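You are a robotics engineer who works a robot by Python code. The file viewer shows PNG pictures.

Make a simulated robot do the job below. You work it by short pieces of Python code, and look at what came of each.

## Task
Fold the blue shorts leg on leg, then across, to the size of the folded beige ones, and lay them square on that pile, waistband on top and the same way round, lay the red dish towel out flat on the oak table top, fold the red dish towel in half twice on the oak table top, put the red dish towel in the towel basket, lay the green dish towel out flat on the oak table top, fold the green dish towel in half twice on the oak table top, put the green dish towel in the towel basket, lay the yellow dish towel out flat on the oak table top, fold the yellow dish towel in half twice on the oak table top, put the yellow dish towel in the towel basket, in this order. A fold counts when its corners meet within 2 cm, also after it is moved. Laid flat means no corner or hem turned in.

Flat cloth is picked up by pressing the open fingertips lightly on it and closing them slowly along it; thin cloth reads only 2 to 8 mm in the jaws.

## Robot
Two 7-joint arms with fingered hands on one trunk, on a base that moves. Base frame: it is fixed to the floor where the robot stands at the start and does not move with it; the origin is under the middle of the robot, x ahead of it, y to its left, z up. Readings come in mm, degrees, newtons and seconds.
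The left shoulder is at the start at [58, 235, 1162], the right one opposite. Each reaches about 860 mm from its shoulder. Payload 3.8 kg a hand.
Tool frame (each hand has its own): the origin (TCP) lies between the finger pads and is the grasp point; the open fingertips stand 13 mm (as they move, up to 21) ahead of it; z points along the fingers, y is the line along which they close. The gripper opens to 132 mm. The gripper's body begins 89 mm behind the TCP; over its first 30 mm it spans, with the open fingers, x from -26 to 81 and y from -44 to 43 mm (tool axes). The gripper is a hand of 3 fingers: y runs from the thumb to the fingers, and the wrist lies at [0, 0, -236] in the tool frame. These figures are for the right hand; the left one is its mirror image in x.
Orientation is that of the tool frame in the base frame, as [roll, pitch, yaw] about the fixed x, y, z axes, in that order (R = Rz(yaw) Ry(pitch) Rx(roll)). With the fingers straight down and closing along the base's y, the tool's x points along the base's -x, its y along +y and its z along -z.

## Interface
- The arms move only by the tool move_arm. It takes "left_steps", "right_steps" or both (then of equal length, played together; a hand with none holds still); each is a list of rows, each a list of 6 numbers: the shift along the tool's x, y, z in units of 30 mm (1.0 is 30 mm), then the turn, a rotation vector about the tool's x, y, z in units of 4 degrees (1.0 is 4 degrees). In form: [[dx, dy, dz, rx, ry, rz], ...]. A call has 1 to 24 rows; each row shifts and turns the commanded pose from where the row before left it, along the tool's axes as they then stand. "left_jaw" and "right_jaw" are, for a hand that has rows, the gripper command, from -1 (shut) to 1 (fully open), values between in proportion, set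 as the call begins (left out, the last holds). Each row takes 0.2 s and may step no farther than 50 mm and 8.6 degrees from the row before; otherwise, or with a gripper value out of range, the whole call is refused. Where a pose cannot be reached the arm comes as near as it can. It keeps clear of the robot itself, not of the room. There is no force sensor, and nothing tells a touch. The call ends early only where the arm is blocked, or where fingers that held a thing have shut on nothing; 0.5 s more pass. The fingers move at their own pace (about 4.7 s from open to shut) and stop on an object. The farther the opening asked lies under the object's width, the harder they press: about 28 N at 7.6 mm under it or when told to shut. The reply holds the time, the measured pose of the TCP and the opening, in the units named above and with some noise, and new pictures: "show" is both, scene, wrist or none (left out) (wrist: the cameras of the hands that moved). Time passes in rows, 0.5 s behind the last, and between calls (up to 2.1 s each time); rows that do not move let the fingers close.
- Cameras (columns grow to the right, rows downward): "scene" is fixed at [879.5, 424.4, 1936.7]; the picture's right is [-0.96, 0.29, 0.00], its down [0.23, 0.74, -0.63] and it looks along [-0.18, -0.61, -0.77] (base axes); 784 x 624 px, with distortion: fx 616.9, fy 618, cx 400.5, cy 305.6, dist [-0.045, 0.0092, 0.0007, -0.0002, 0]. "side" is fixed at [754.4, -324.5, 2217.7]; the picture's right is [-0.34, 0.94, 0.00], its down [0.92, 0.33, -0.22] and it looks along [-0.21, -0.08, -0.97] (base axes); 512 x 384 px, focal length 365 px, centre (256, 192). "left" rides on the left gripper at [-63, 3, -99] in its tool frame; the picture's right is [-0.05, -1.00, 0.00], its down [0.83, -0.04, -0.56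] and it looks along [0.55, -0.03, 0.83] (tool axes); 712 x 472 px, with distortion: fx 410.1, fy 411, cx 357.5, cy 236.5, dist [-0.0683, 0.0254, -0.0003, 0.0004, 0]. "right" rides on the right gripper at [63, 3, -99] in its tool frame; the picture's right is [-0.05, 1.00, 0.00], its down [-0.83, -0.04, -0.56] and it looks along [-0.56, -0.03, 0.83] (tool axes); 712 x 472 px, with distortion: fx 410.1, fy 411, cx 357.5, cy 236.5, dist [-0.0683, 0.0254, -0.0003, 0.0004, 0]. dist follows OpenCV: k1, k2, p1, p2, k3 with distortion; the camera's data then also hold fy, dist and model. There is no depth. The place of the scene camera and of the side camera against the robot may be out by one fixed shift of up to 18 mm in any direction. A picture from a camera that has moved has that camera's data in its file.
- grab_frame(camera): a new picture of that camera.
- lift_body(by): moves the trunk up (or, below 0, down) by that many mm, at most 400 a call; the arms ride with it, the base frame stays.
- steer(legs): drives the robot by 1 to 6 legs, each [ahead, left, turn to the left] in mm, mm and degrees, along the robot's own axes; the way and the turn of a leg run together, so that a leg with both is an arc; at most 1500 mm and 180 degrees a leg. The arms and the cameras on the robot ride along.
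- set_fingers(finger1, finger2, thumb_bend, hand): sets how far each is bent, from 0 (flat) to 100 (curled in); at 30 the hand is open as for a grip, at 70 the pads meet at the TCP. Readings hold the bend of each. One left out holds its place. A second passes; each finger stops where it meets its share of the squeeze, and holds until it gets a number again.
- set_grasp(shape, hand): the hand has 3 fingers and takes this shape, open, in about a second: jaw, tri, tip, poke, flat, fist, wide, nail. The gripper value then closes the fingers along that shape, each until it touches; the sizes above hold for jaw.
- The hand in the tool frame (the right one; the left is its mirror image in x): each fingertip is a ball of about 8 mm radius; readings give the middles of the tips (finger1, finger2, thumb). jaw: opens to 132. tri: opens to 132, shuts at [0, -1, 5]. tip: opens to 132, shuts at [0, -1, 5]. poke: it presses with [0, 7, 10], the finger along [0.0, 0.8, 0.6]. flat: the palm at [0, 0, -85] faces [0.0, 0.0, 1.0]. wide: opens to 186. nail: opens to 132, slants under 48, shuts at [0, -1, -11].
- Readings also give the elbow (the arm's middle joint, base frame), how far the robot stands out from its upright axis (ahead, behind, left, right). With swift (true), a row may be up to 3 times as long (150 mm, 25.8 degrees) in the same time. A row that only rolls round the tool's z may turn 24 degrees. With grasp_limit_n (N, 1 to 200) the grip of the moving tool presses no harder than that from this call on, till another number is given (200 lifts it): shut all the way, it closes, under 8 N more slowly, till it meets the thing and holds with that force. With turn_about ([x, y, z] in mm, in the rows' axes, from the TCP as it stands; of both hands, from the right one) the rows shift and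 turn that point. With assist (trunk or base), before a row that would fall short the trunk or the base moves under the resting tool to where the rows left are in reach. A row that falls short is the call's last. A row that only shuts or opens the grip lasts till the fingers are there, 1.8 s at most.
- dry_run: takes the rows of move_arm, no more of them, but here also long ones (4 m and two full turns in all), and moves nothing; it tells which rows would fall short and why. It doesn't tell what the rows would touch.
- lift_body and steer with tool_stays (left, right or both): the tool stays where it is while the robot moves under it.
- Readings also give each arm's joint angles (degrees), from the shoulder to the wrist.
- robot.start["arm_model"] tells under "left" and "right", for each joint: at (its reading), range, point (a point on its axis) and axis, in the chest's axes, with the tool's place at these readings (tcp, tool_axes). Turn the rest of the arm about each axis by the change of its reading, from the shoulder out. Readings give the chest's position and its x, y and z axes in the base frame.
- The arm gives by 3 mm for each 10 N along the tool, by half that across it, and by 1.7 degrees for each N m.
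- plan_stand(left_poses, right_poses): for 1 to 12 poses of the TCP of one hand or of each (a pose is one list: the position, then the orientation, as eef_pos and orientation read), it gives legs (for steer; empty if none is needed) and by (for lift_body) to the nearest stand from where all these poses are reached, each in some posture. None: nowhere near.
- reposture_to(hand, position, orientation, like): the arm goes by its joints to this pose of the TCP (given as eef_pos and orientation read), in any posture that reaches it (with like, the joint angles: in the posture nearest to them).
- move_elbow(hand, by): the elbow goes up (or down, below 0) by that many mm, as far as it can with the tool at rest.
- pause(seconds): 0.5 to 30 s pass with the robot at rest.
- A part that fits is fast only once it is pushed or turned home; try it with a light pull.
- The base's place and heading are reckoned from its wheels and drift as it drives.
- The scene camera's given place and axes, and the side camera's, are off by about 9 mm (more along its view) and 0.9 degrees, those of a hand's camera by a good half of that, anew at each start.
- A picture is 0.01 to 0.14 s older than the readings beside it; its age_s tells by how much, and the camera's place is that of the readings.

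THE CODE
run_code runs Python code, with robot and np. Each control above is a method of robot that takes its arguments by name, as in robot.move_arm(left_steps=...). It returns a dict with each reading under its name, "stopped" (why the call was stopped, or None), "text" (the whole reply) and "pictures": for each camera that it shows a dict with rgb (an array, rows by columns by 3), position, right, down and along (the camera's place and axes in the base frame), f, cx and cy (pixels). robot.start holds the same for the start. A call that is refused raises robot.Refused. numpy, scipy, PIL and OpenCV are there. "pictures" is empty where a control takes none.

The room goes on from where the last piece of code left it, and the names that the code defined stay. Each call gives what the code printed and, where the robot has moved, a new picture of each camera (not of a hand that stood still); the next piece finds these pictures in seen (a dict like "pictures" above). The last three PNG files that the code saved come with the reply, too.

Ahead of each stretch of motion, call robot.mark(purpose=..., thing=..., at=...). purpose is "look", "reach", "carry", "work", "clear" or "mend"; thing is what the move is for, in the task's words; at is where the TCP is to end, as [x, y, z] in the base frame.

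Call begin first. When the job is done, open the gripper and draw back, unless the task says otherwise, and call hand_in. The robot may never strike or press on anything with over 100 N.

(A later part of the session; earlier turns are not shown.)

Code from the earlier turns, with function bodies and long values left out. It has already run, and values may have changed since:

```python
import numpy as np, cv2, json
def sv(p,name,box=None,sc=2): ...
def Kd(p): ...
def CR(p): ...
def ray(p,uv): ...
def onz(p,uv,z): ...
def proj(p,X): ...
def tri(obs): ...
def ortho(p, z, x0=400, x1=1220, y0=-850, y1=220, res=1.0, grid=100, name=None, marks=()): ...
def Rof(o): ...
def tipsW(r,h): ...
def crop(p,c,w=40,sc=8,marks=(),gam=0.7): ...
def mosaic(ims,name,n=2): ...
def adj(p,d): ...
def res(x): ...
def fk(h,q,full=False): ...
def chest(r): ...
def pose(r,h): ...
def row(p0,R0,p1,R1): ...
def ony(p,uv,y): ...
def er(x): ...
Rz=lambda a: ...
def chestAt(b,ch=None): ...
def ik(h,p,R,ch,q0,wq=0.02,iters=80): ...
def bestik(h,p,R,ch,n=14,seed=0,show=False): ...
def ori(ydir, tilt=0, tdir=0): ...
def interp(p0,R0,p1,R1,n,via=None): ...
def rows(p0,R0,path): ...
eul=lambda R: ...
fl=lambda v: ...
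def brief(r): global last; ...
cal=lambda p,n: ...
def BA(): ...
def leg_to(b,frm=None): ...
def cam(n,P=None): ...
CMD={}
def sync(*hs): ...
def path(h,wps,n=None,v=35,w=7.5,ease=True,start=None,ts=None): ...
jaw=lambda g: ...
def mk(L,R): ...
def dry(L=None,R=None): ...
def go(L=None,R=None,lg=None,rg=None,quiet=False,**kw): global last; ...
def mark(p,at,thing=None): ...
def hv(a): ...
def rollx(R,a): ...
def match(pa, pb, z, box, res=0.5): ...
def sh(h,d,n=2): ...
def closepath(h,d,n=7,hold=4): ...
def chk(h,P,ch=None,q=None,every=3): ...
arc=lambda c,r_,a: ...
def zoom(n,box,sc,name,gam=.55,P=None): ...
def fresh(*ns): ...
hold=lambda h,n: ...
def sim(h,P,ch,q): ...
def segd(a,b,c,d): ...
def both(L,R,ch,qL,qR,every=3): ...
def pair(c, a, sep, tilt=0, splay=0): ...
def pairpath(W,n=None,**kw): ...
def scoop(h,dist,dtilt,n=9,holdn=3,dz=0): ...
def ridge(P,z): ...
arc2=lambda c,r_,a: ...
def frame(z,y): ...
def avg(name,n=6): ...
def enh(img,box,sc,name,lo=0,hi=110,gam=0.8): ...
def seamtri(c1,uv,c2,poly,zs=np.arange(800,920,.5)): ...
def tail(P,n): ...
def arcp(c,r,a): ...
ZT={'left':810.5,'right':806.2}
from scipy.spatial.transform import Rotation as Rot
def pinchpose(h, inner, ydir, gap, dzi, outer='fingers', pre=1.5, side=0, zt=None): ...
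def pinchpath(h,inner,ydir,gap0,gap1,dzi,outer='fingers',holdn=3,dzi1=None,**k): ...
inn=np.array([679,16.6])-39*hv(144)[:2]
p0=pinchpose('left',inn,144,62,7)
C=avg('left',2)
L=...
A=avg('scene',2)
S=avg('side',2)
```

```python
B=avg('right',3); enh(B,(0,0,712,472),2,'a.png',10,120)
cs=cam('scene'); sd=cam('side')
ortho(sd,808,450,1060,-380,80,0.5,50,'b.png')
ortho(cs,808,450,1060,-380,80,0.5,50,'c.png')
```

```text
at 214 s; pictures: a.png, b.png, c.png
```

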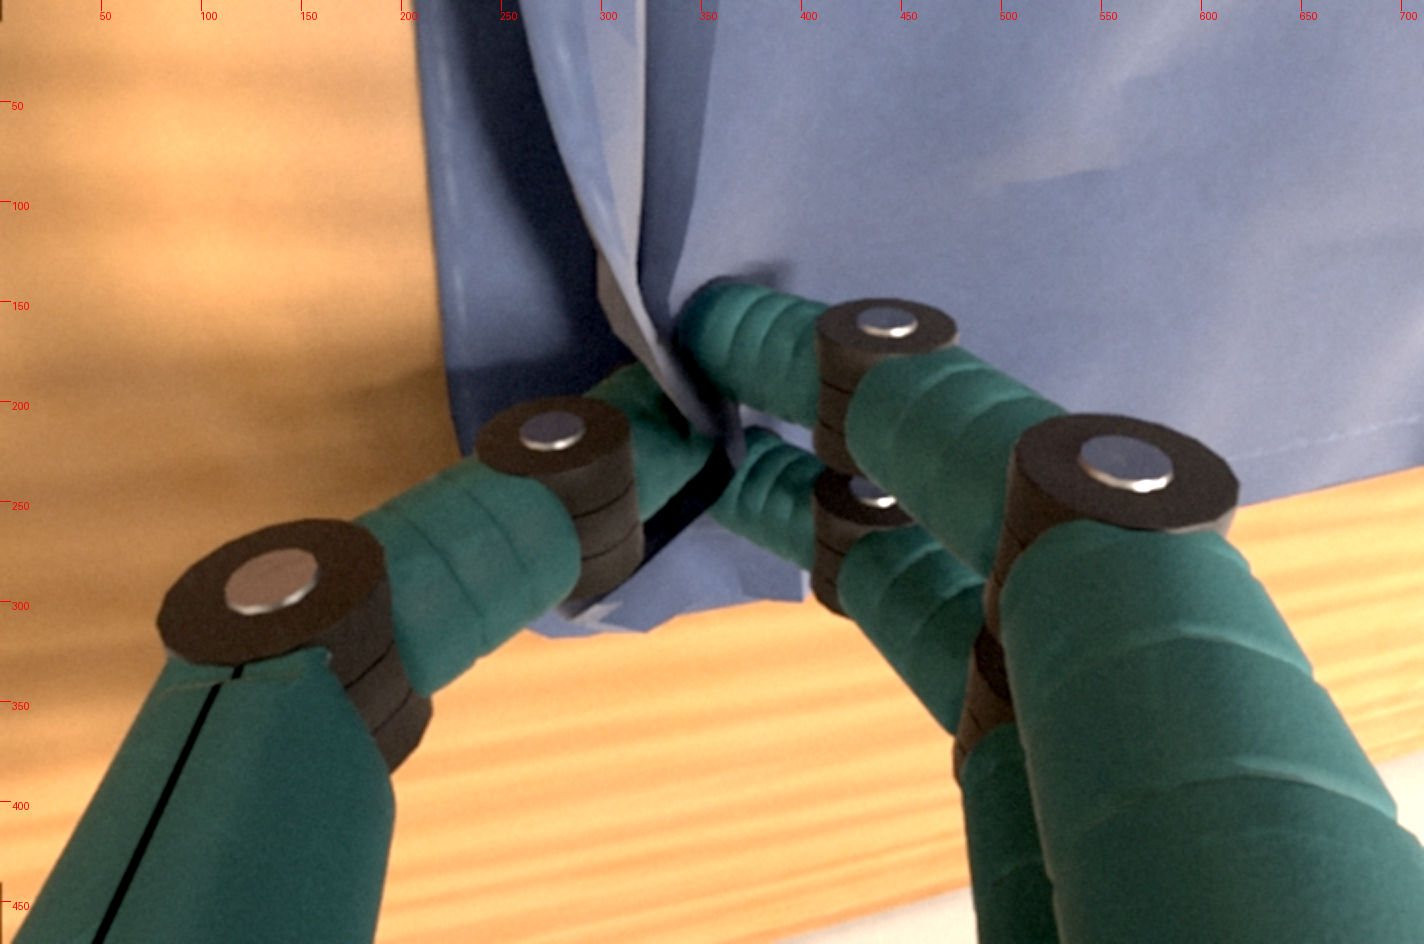

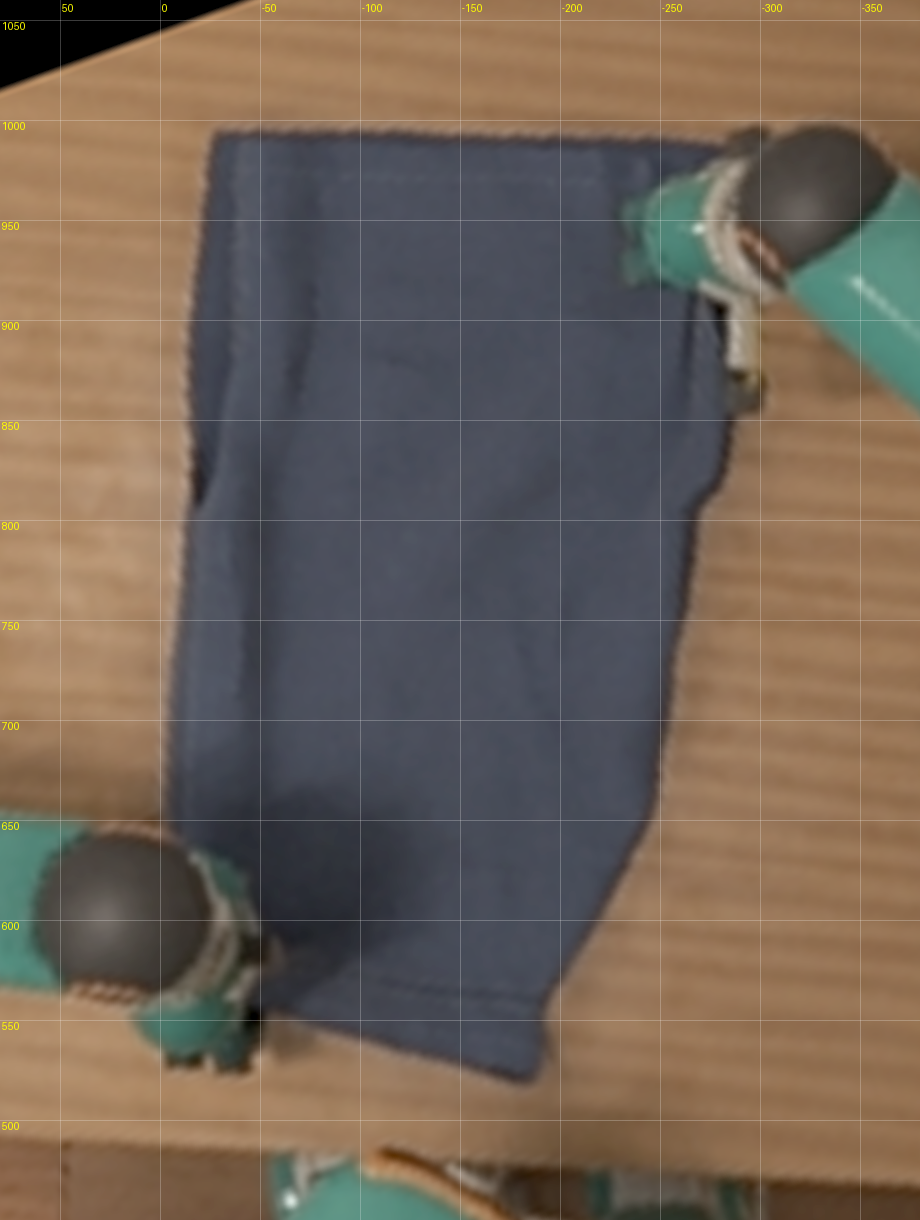

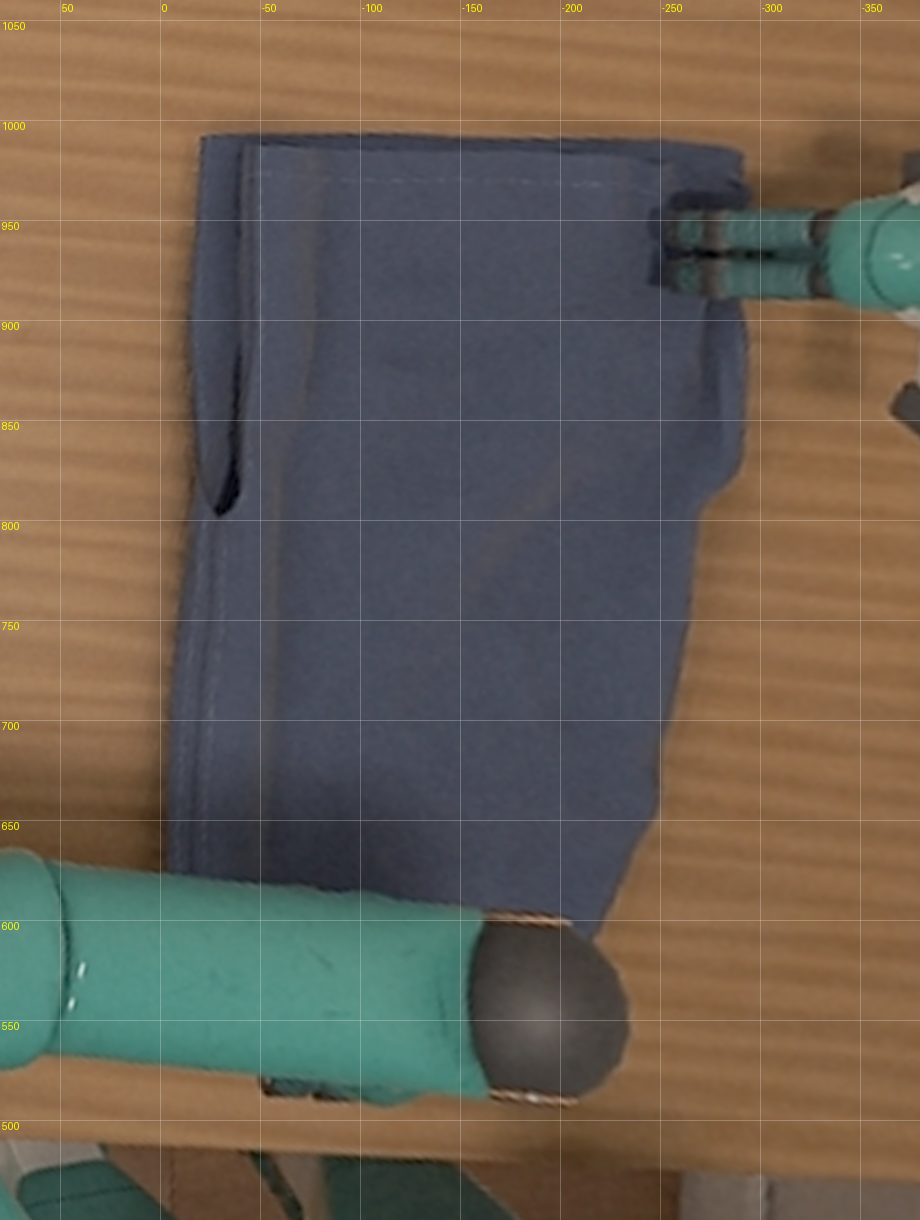

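```python
ch=chest(last); qR=np.array(last['right_joint angles']); qL=np.array(last['left_joint angles'])
for b in [(336.6,-140,5.6),(290,-140,5.6),(250,-140,0),(300,-170,-5)]:
  c2=chestAt(b)
  for yd,outer in [(185,'fingers'),(5,'thumb')]:
    for side in (0,12,-12):
        inn=np.array([578,-158.])
        a=pinchpose('right',inn,yd,62,7,outer,side=side); e=pinchpose('right',inn,yd,8,5,outer,side=side)
        q,er,el=ik('right',a[0],a[1],c2,np.array([100,50,-85,125,90,-80,-60. if yd>90 else 60.]))
        q2,er2,el2=ik('right',e[0],e[1],c2,q)
        print(b,yd,side,np.round(a[1][:,2],2),q.round(),round(er,1),q2.round(),round(er2,1),el.round())
print(robot.start['arm_model']['right'] if False else [ (j['range']) for j in robot.start['arm_model']['right']['joints']] if 'joints' in robot.start['arm_model']['right'] else robot.start['arm_model']['right'].keys())
```

```text
(336.6, -140, 5.6) 185 0 [ 0.1  0.  -1. ] [ 97.  28. -97. 143.  62. -84. -41.] 0.1 [ 98.  28. -99. 142.  57. -87. -40.] 0.2 [ 735. -360. 1109.]
(336.6, -140, 5.6) 185 12 [ 0.1 -0.2 -1. ] [101.  20. -96. 134.  76. -89. -41.] 0.1 [103.  19. -98. 134.  71. -91. -39.] 0.1 [ 730. -305. 1121.]
(336.6, -140, 5.6) 185 -12 [ 0.1  0.2 -1. ] [ 139.   13. -133.  144.   26.  -37.    9.] 31.5 [ 163.  -16. -142.  144.  -13.  -41.   67.] 20.9 [ 674. -231. 1305.]
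(336.6, -140, 5.6) 5 0 [ 0.1  0.  -1. ] [ 92.  29. -94. 143.  62. -89. 136.] 0.1 [ 94.  28. -96. 142.  56. -92. 137.] 0.2 [ 731. -370. 1086.]
(336.6, -140, 5.6) 5 12 [ 0.1  0.2 -1. ] [ 117.   30. -118.  144.   46.  -55.  154.] 34.6 [ 129.   20. -127.  144.   35.  -51.  172.] 30.1 [ 734. -342. 1214.]
(336.6, -140, 5.6) 5 -12 [ 0.1 -0.2 -1. ] [ 98.  20. -94. 134.  75. -93. 138.] 0.0 [100.  20. -96. 134.  70. -95. 140.] 0.1 [ 729. -313. 1103.]
(290, -140, 5.6) 185 0 [ 0.1  0.  -1. ] [ 97.  35. -95. 138.  65. -81. -52.] 0.0 [ 98.  35. -97. 138.  59. -83. -51.] 0.1 [ 689. -397. 1122.]
(290, -140, 5.6) 185 12 [ 0.1 -0.2 -1. ] [101.  26. -96. 130.  76. -87. -51.] 0.0 [103.  26. -98. 130.  71. -89. -49.] 0.1 [ 690. -339. 1131.]
(290, -140, 5.6) 185 -12 [ 0.1  0.2 -1. ] [ 93.  45. -96. 144.  54. -70. -55.] 5.4 [  96.   45. -100.  144.   47.  -71.  -52.] 2.8 [ 678. -456. 1121.]
(290, -140, 5.6) 5 0 [ 0.1  0.  -1. ] [ 93.  36. -92. 138.  64. -84. 126.] 0.1 [ 94.  35. -94. 138.  58. -87. 127.] 0.1 [ 686. -404. 1103.]
(290, -140, 5.6) 5 12 [ 0.1  0.2 -1. ] [ 86.  46. -89. 144.  54. -77. 120.] 5.5 [ 86.  46. -91. 144.  47. -79. 121.] 3.2 [ 668. -470. 1087.]
(290, -140, 5.6) 5 -12 [ 0.1 -0.2 -1. ] [ 98.  26. -93. 130.  75. -91. 128.] 0.1 [100.  26. -95. 130.  70. -92. 130.] 0.1 [ 689. -345. 1117.]
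(250, -140, 0) 185 0 [ 0.1  0.  -1. ] [ 98.  35. -93. 129.  69. -78. -67.] 0.0 [ 99.  35. -95. 129.  62. -79. -65.] 0.1 [ 624. -431. 1129.]
(250, -140, 0) 185 12 [ 0.1 -0.2 -1. ] [103.  26. -94. 122.  77. -86. -65.] 0.1 [104.  25. -96. 121.  71. -87. -63.] 0.1 [ 629. -373. 1138.]
(250, -140, 0) 185 -12 [ 0.1  0.2 -1. ] [ 92.  45. -91. 135.  61. -68. -71.] 0.2 [ 92.  45. -92. 134.  54. -70. -70.] 0.2 [ 606. -491. 1117.]
(250, -140, 0) 5 0 [ 0.1  0.  -1. ] [ 95.  35. -90. 129.  68. -81. 112.] 0.1 [ 96.  35. -92. 129.  61. -82. 114.] 0.1 [ 621. -436. 1115.]
(250, -140, 0) 5 12 [ 0.1  0.2 -1. ] [ 89.  45. -88. 135.  61. -71. 108.] 0.1 [ 89.  45. -89. 134.  54. -72. 109.] 0.1 [ 602. -496. 1102.]
(250, -140, 0) 5 -12 [ 0.1 -0.2 -1. ] [100.  26. -92. 122.  76. -89. 115.] 0.1 [102.  26. -94. 122.  70. -89. 117.] 0.1 [ 628. -378. 1127.]
(300, -170, -5) 185 0 [ 0.1  0.  -1. ] [101.  22. -93. 128.  69. -80. -60.] 0.0 [102.  21. -95. 128.  63. -81. -58.] 0.1 [ 657. -418. 1122.]
(300, -170, -5) 185 12 [ 0.1 -0.2 -1. ] [105.  13. -94. 119.  78. -87. -60.] 0.1 [106.  13. -96. 119.  73. -88. -57.] 0.1 [ 654. -363. 1132.]
(300, -170, -5) 185 -12 [ 0.1  0.2 -1. ] [ 95.  31. -92. 135.  59. -72. -62.] 0.0 [ 95.  31. -94. 134.  53. -74. -61.] 0.1 [ 647. -478. 1106.]
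(300, -170, -5) 5 0 [ 0.1  0.  -1. ] [ 97.  22. -91. 128.  68. -83. 119.] 0.0 [ 99.  22. -93. 128.  62. -85. 120.] 0.1 [ 654. -423. 1104.]
(300, -170, -5) 5 12 [ 0.1  0.2 -1. ] [ 91.  31. -89. 135.  59. -76. 115.] 0.0 [ 92.  31. -91. 134.  52. -77. 116.] 0.1 [ 642. -484. 1086.]
(300, -170, -5) 5 -12 [ 0.1 -0.2 -1. ] [102.  13. -92. 119.  77. -90. 120.] 0.0 [104.  13. -94. 119.  72. -91. 122.] 0.1 [ 654. -368. 1118.]
dict_keys(['at', 'range', 'point', 'axis', 'slides', 'tcp', 'tool_axes'])
at 214 s; pictures: none, as the robot has not moved
```

```python
p,Rr=CMD['right']
R1=path('right',[(np.array([941,-264,830.]),Rr)],n=4)+path('right',[(np.array([941,-285,842.]),Rr),(np.array([925,-315,875.]),ori(95,10,80))],n=6,start=(np.array([941,-264,830.]),Rr))
inn2=np.array([585,-160.])
pa=pinchpose('right',inn2,183,62,7,side=7)
R2=path('right',[(np.array([760,-265,915.]),ori(135,0,0)),(pa[0]+[8,-4,60],pa[1])],n=13,start=R1[-1])
print(dry(None,R1+R2))
print(dry(None,R1[-1:]+R2[5:6]+R2[-1:]+[pa]) if False else '')
```

```text
right hand would fall short: row 22, 23 (row 22: the arm would meet the robot's body; short by 15.0 mm and 3.0 degrees; the last pose is in reach with the trunk moved by -300.0 mm; with assist the robot looks for a place from which the rows are in reach)
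False
at 214 s; pictures: scene, side
```

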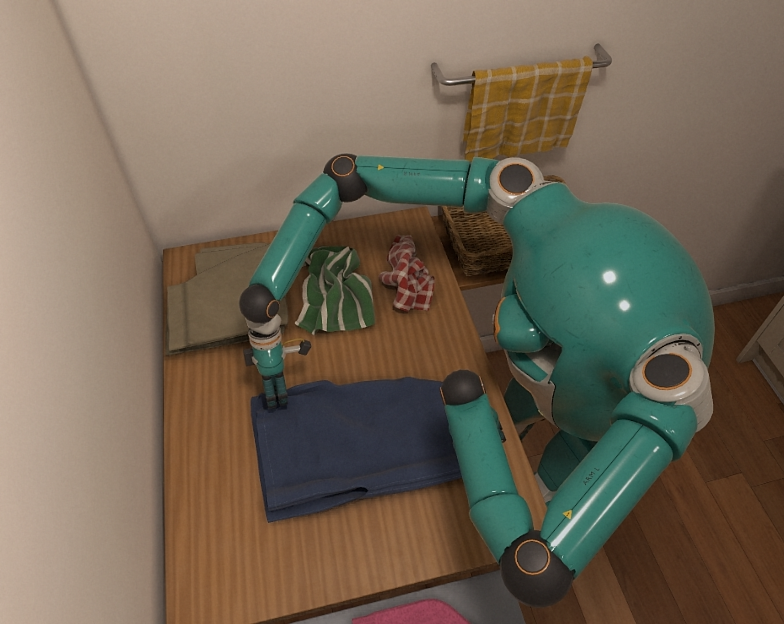

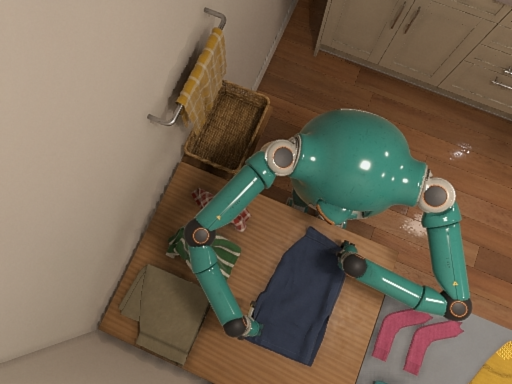

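```python
mark('clear',[880,-300,900])
R1b=R1+path('right',[(np.array([880,-300,905.]),ori(110,5,60))],n=3,start=R1[-1])
r=go(None,R1b,rg=62)
B=avg('right',3); enh(B,(0,0,712,472),2,'a.png',10,120)
fresh('scene','side')
ortho(cam('side'),808,450,1060,-380,80,0.5,50,'b.png')
ortho(cam('scene'),808,450,1060,-380,80,0.5,50,'c.png')
```

```text
t 217.0 stopped None base [336.7, -140.0, 5.6] chest [351.4, -141.5, 1149.7] trunk [-444.0, 37.0]
  left [578.6, -41.7, 835.1] [165.8, -0.4, -93.1] gap 0.8 q [ 87.  46. -80. 130. -92.  83.  94.] el [ 650.  253. 1100.]
  right [881.3, -301.1, 903.9] [176.8, 3.8, -160.1] gap 62.0 q [104.  66. -91.  97.  99. -70. -53.] el [ 688. -544. 1212.]
  err right [ 1.3 -1.1 -1.1] [-0.  0.  0.] gap 62.0 tipz [898.8 901.3 898.6]
at 218 s; pictures: scene, right, side, a.png, b.png, c.png
```

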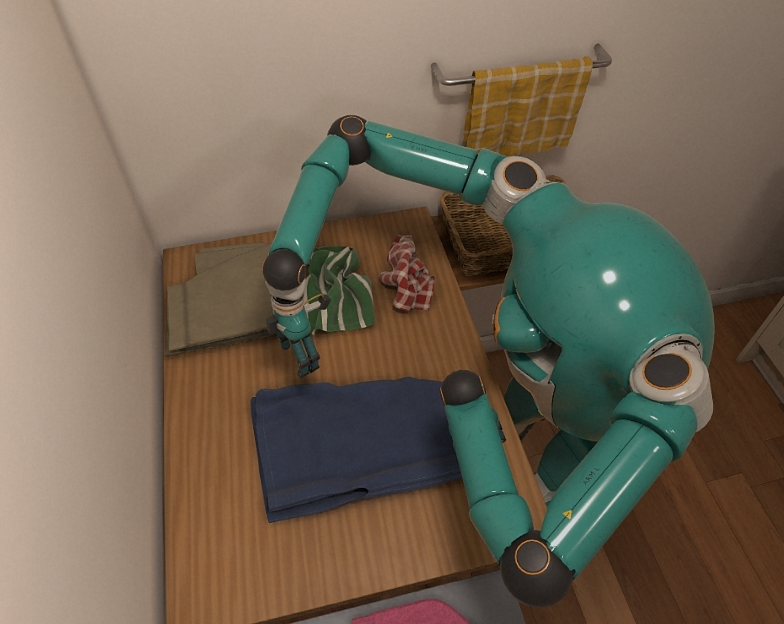

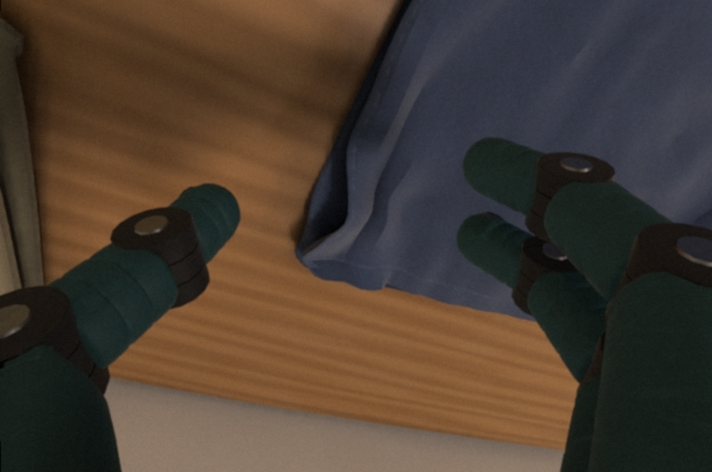

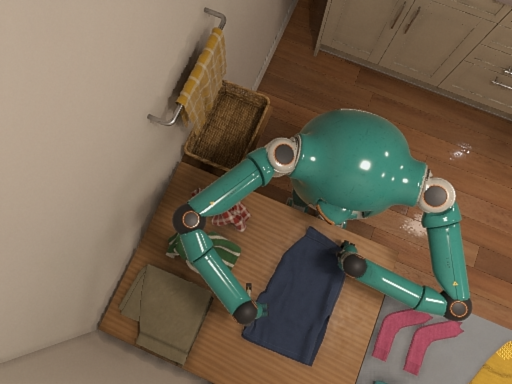

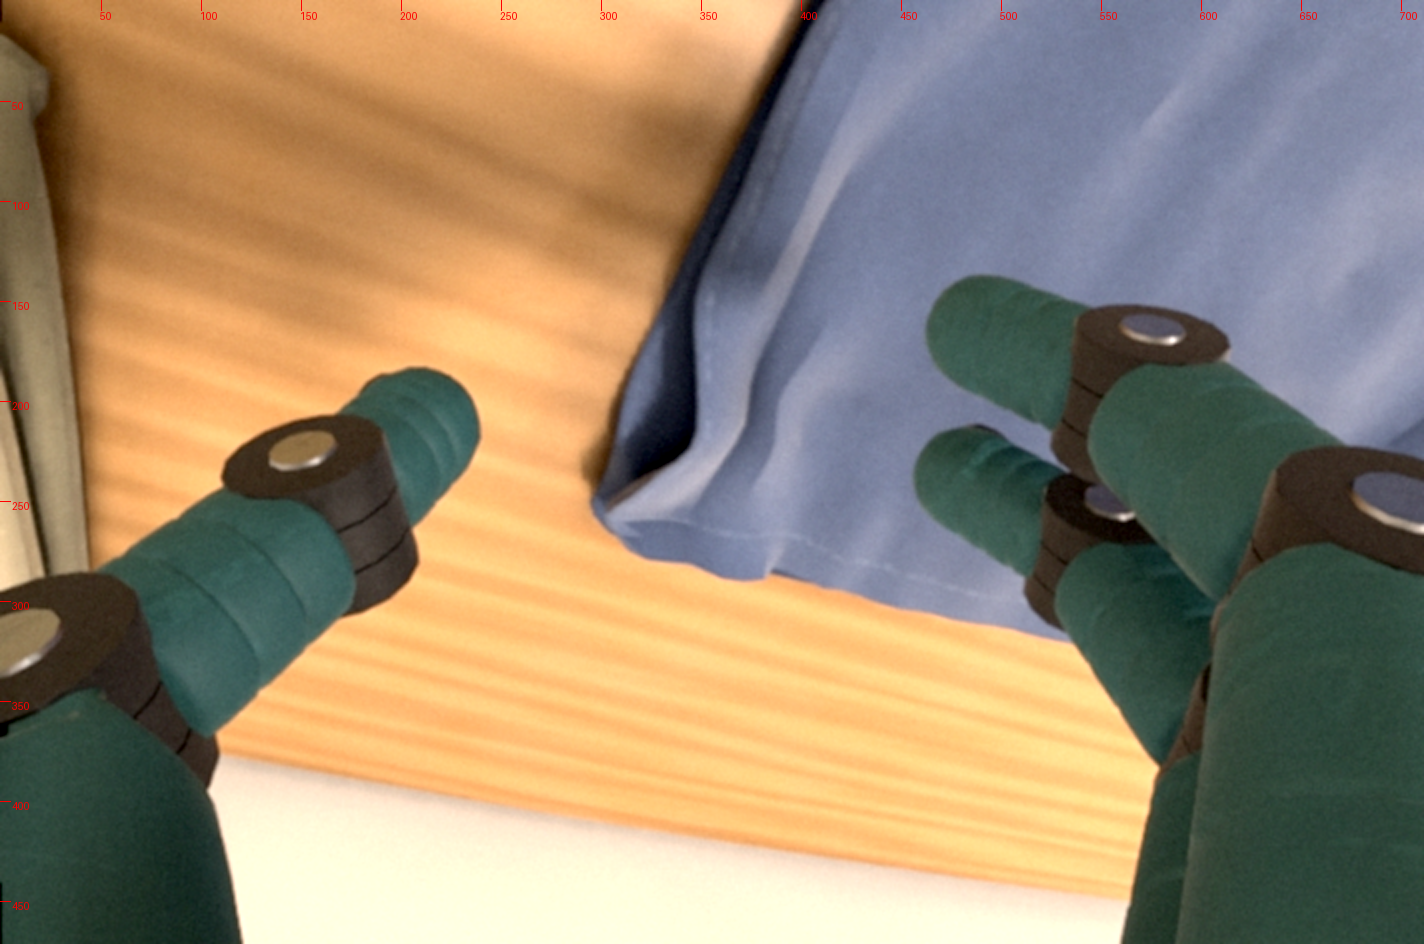

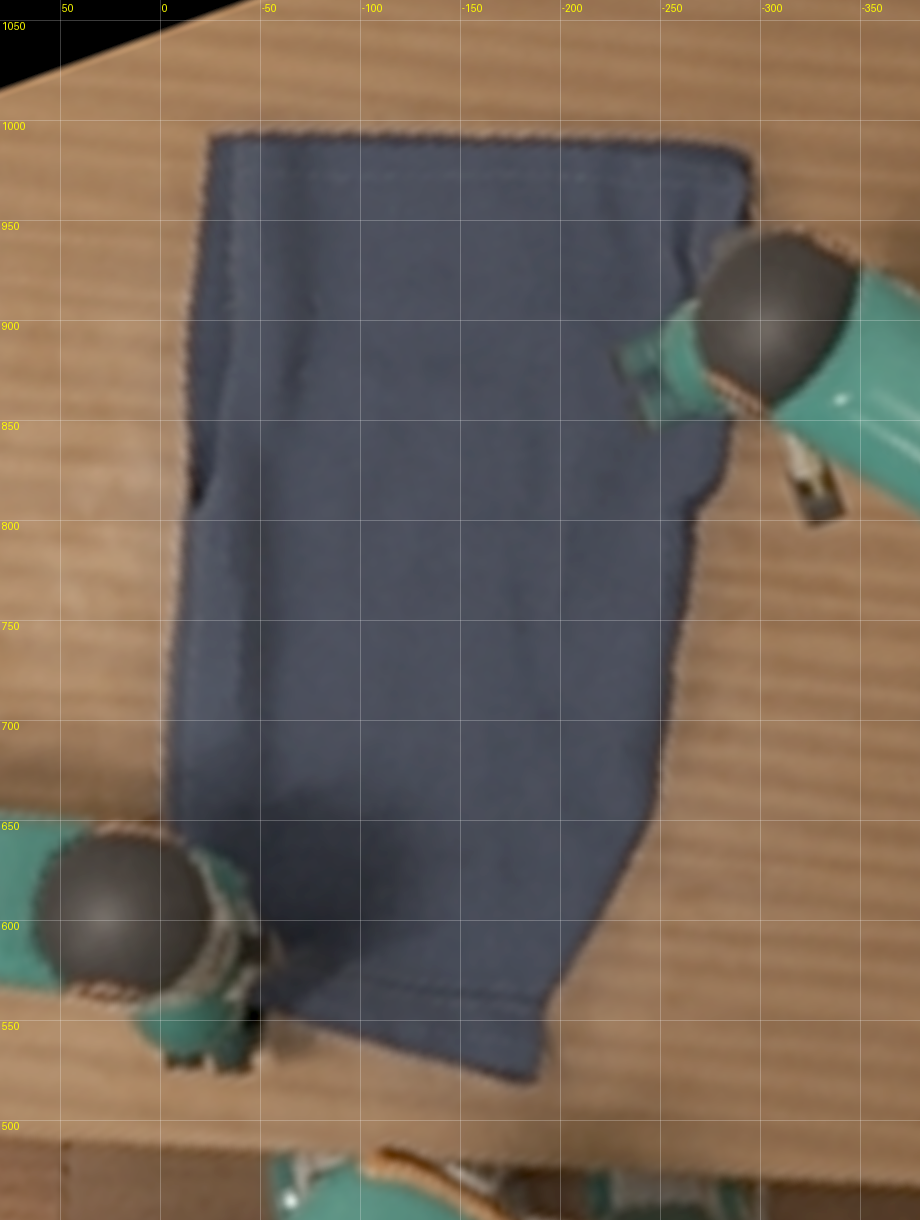

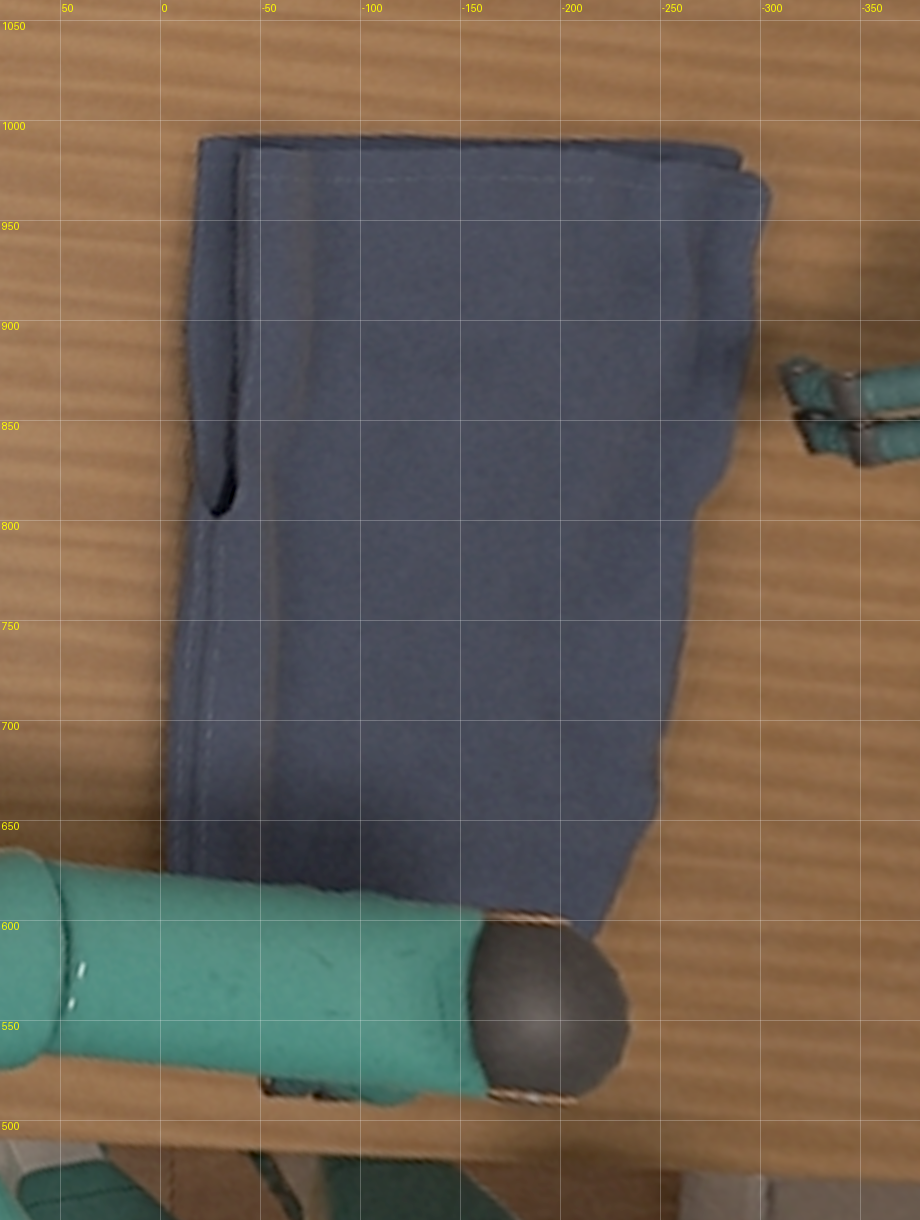

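```python
mark('reach',[548,-162,816])
r=robot.steer(legs=[[-100,0,0]],tool_stays='left'); last=r; sync(); brief(r)
pa=pinchpose('right',inn2,183,62,7,side=0)
R2=path('right',[(np.array([670,-240,915.]),ori(150,0,0)),(pa[0]+[8,-4,55],pa[1])],n=11)
print(dry(None,R2+[pa]))
```

```text
t 221.3 stopped None base [233.4, -152.1, 5.5] chest [249.4, -152.2, 1149.5] trunk [-445.0, 37.0]
  left [576.1, -42.9, 834.7] [165.8, -0.4, -93.2] gap 0.8 q [ 88.  46. -78. 112. -87.  86.  75.] el [ 552.  240. 1109.]
  right [779.4, -311.4, 904.4] [176.7, 3.8, -160.2] gap 62.0 q [104.  66. -91.  97.  99. -70. -53.] el [ 586. -555. 1212.]
every row is in reach
True
at 222 s; pictures: scene, right, left, side
```

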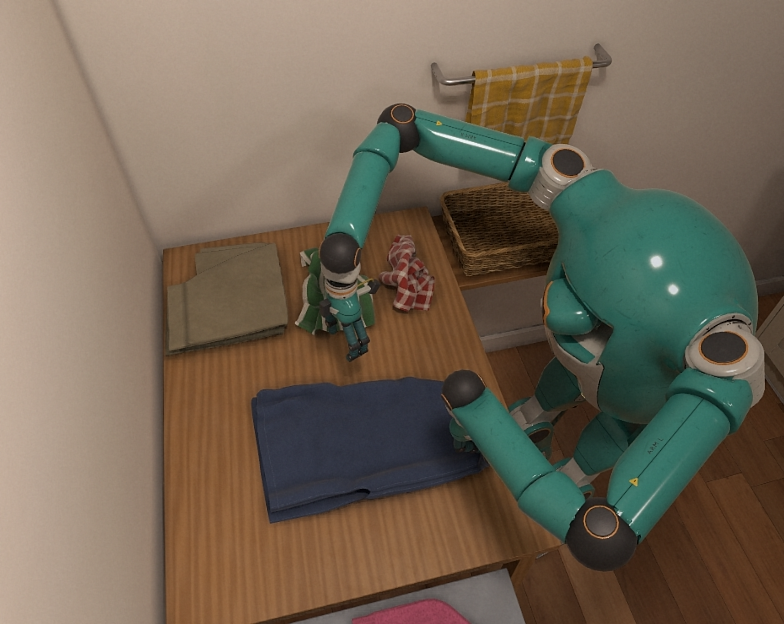

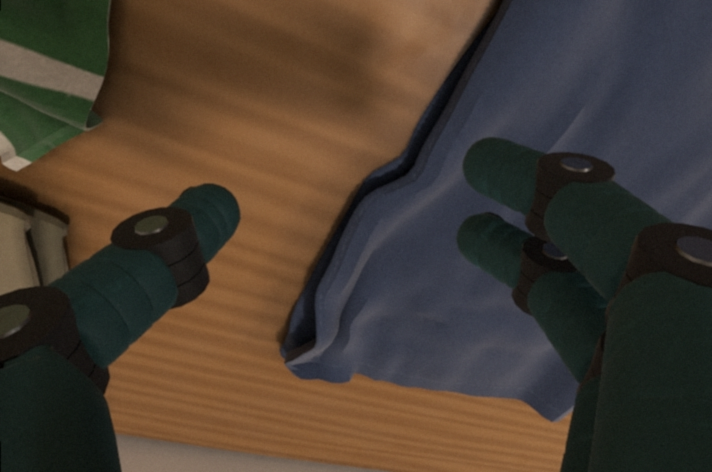

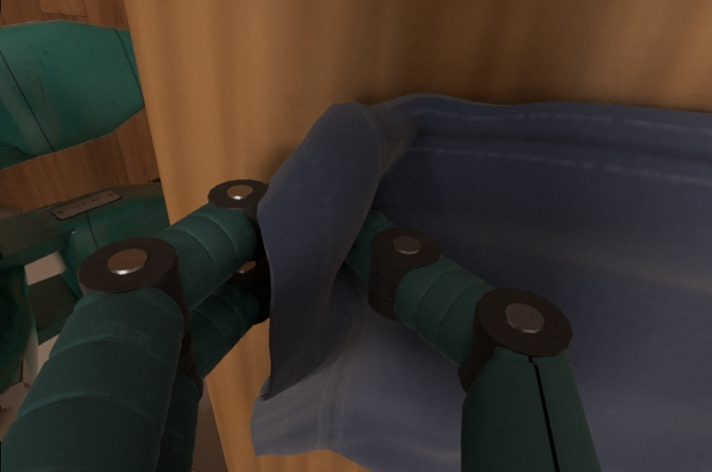

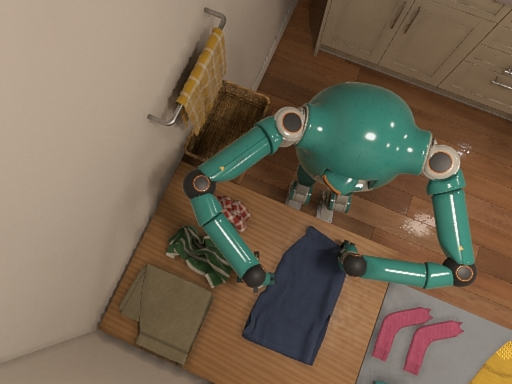

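```python
r=go(None,R2)
B=avg('right',3); enh(B,(0,0,712,472),2,'a.png',10,120)
```

```text
t 226.8 stopped None base [233.3, -152.1, 5.5] chest [249.0, -152.2, 1149.4] trunk [-445.0, 37.0]
  left [575.9, -43.0, 835.0] [165.8, -0.4, -93.1] gap 0.8 q [ 89.  46. -78. 112. -87.  86.  75.] el [ 552.  240. 1109.]
  right [552.1, -166.5, 867.2] [-174.8, -0.2, -86.7] gap 62.0 q [108.  43. -93. 132.  80. -74. -64.] el [ 635. -430. 1199.]
  err right [-1.5 -0.4 -0.5] [-0.2 -0.1  0.3] gap 62.0 tipz [857.2 858.1 867.7]
at 227 s; pictures: scene, right, side, a.png
```

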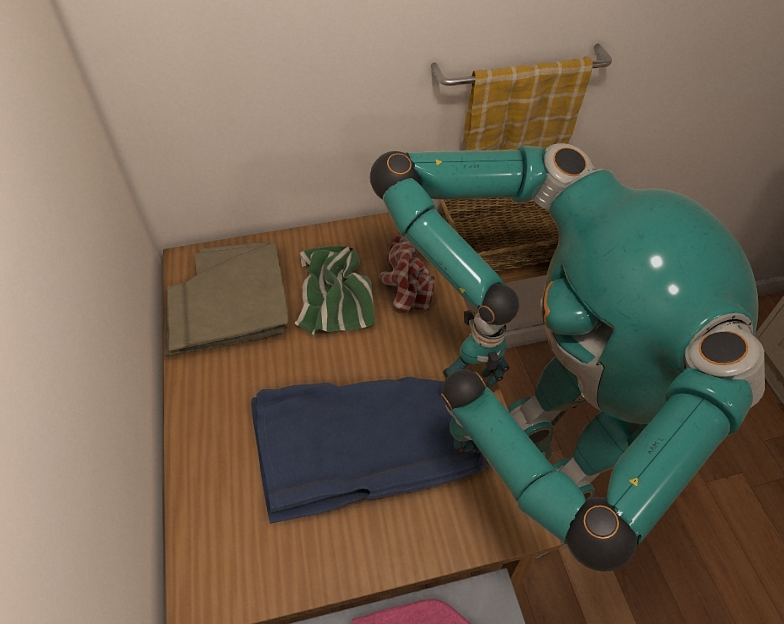

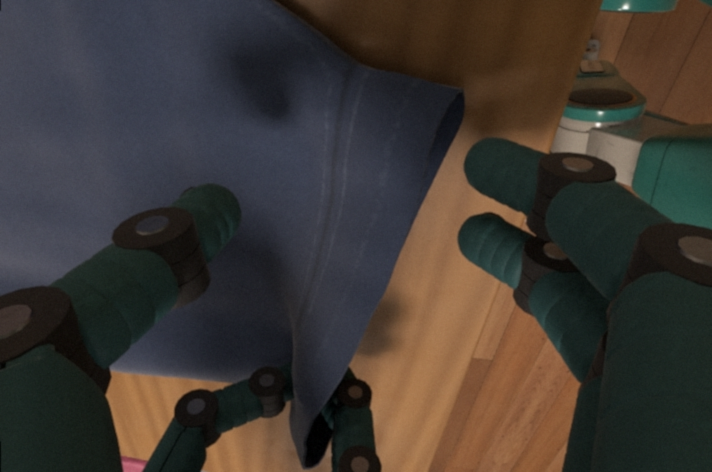

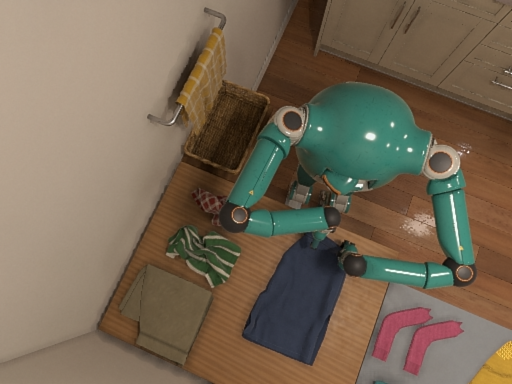

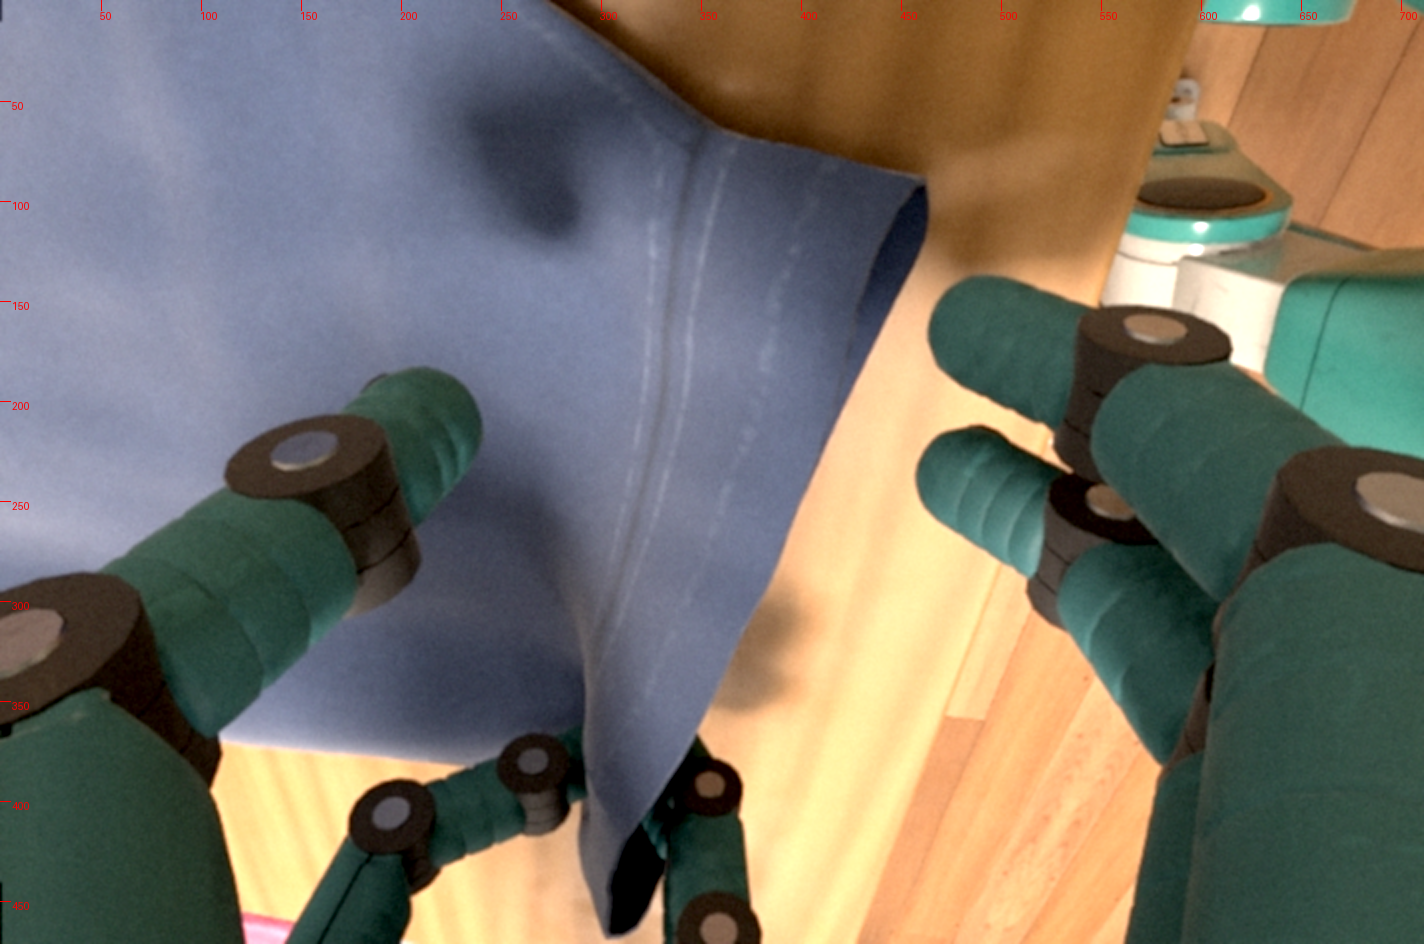

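```python
mark('look',[548,-240,835])
R=path('right',[(np.array([548,-240,835.]),ori(183,32,93))],n=6)
print(dry(None,R))
r=go(None,R)
B=avg('right',4); enh(B,(100,0,612,330),3,'a.png',5,100)
```

```text
every row is in reach
True
t 229.3 stopped None base [233.3, -152.1, 5.5] chest [249.1, -152.1, 1149.4] trunk [-445.0, 37.0]
  left [575.9, -42.9, 834.9] [165.8, -0.4, -93.1] gap 0.8 q [ 89.  46. -78. 112. -87.  86.  75.] el [ 552.  240. 1109.]
  right [547.2, -240.0, 834.7] [179.9, 32.1, -87.1] gap 62.0 q [ 86.  80. -97. 140.  70. -33. -95.] el [ 526. -630. 1171.]
  err right [-0.8  0.  -0.3] [ 0.1  0.1 -0. ] gap 62.0 tipz [822.5 836.9 832. ]
at 230 s; pictures: scene, right, side, a.png
```

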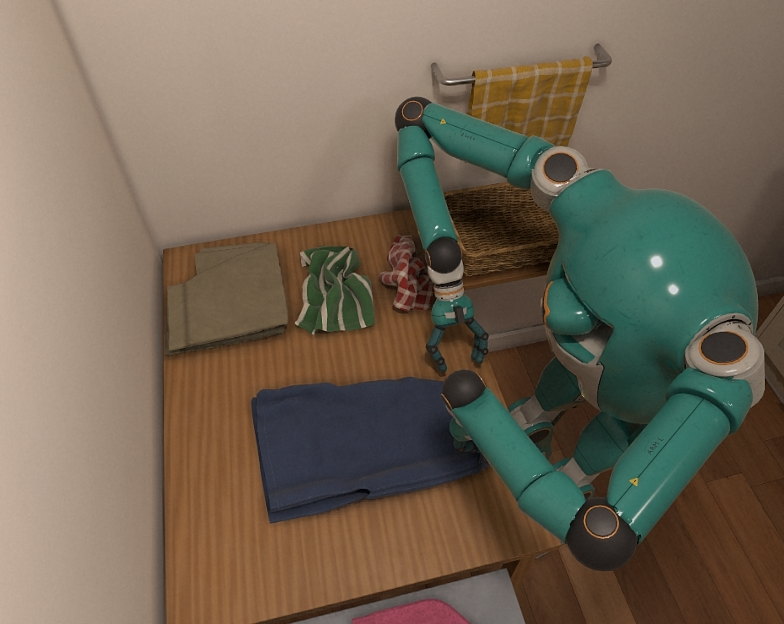

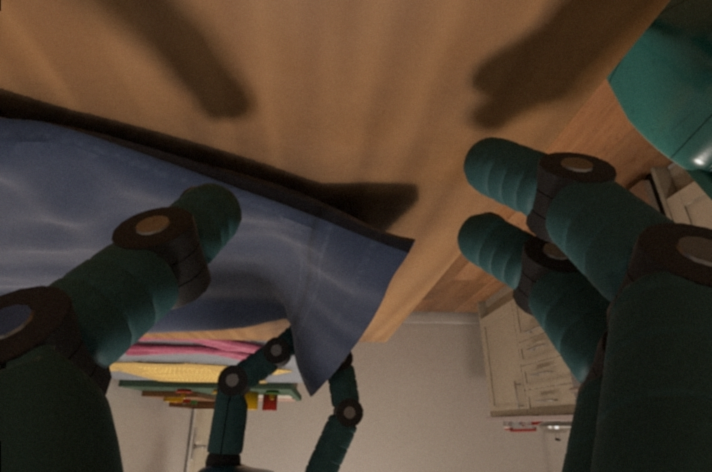

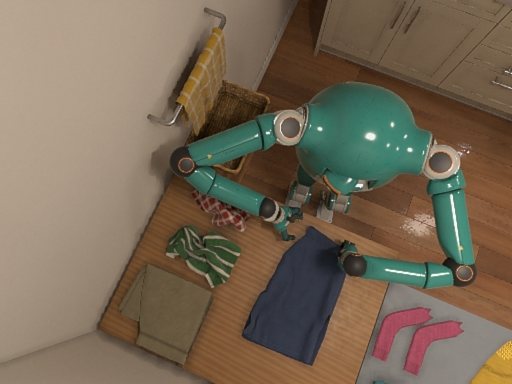

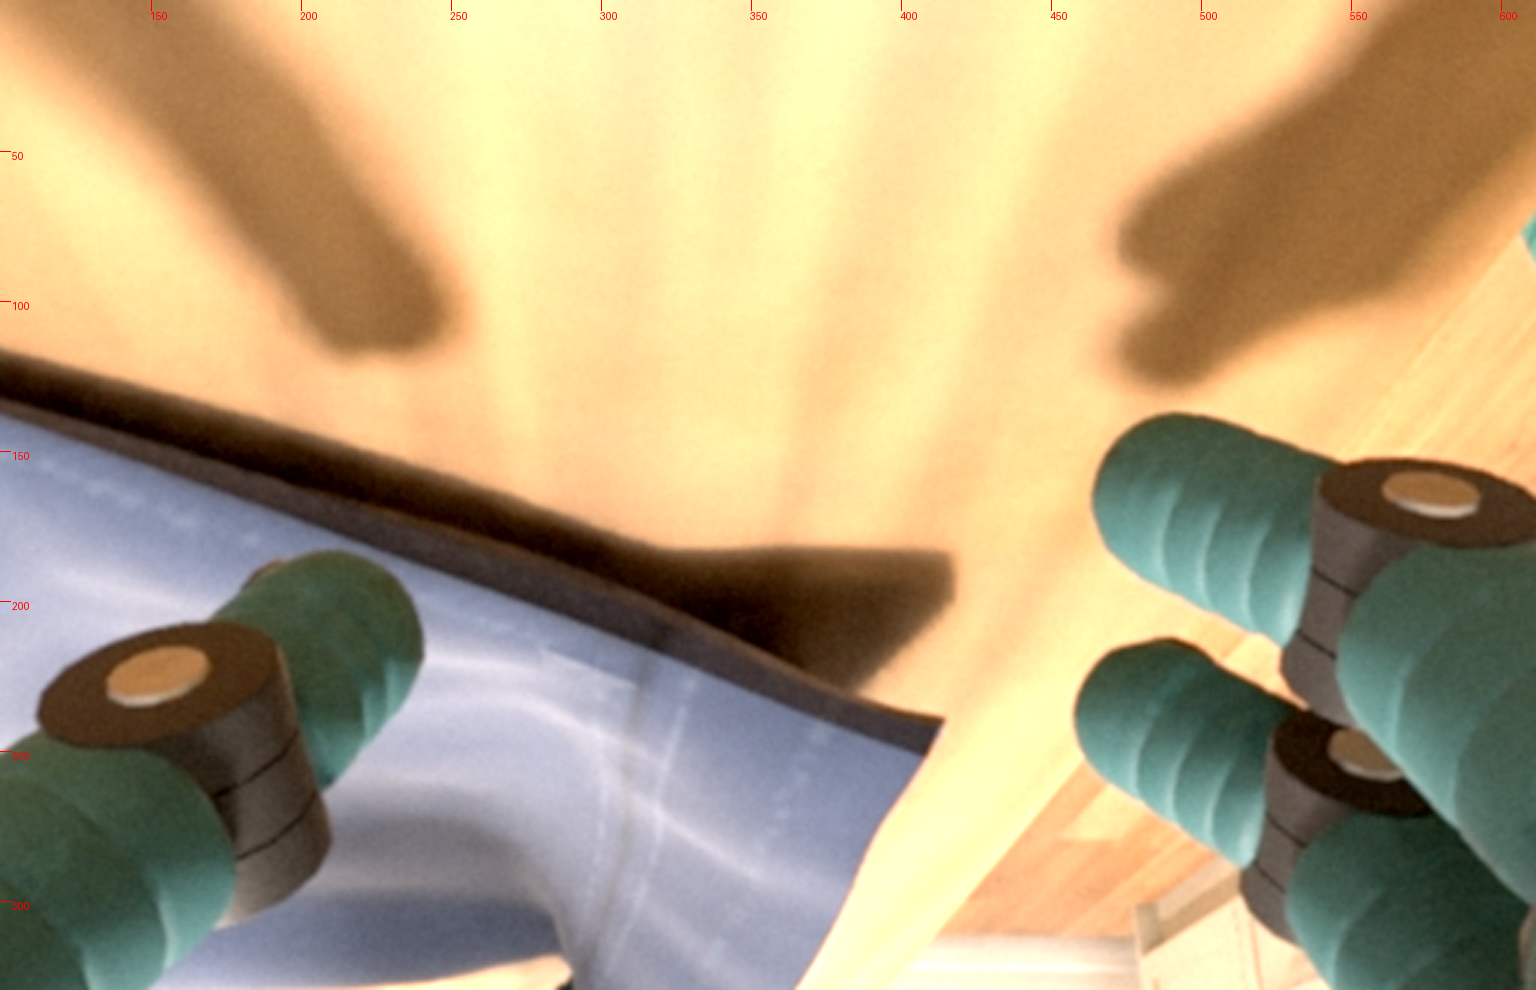

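```python
B=avg('right',10); enh(B,(0,70,440,290),3.5,'a.png',0,45,0.9)
cr=cam('right')
for uv in [(414,239),(405,252),(318,204),(315,218),(100,132)]: print(uv,[np.round(onz(cr,uv,z)) for z in (801,810,820)])
for uv in [(415,184),(320,182),(385,228),(100,116)]: print('shadow',uv,np.round(onz(cr,uv,799)))
```

```text
(414, 239) [array([ 515., -152.,  801.]), array([ 518., -172.,  810.]), array([ 522., -195.,  820.])]
(405, 252) [array([ 518., -135.,  801.]), array([ 521., -157.,  810.]), array([ 524., -181.,  820.])]
(318, 204) [array([ 561., -189.,  801.]), array([ 559., -206.,  810.]), array([ 557., -224.,  820.])]
(315, 218) [array([ 563., -176.,  801.]), array([ 561., -194.,  810.]), array([ 559., -214.,  820.])]
(100, 132) [array([ 627., -238.,  801.]), array([ 618., -249.,  810.]), array([ 609., -262.,  820.])]
shadow (415, 184) [ 521. -201.  799.]
shadow (320, 182) [ 559. -203.  799.]
shadow (385, 228) [ 530. -161.  799.]
shadow (100, 116) [ 624. -243.  799.]
at 230 s; pictures: a.png
```

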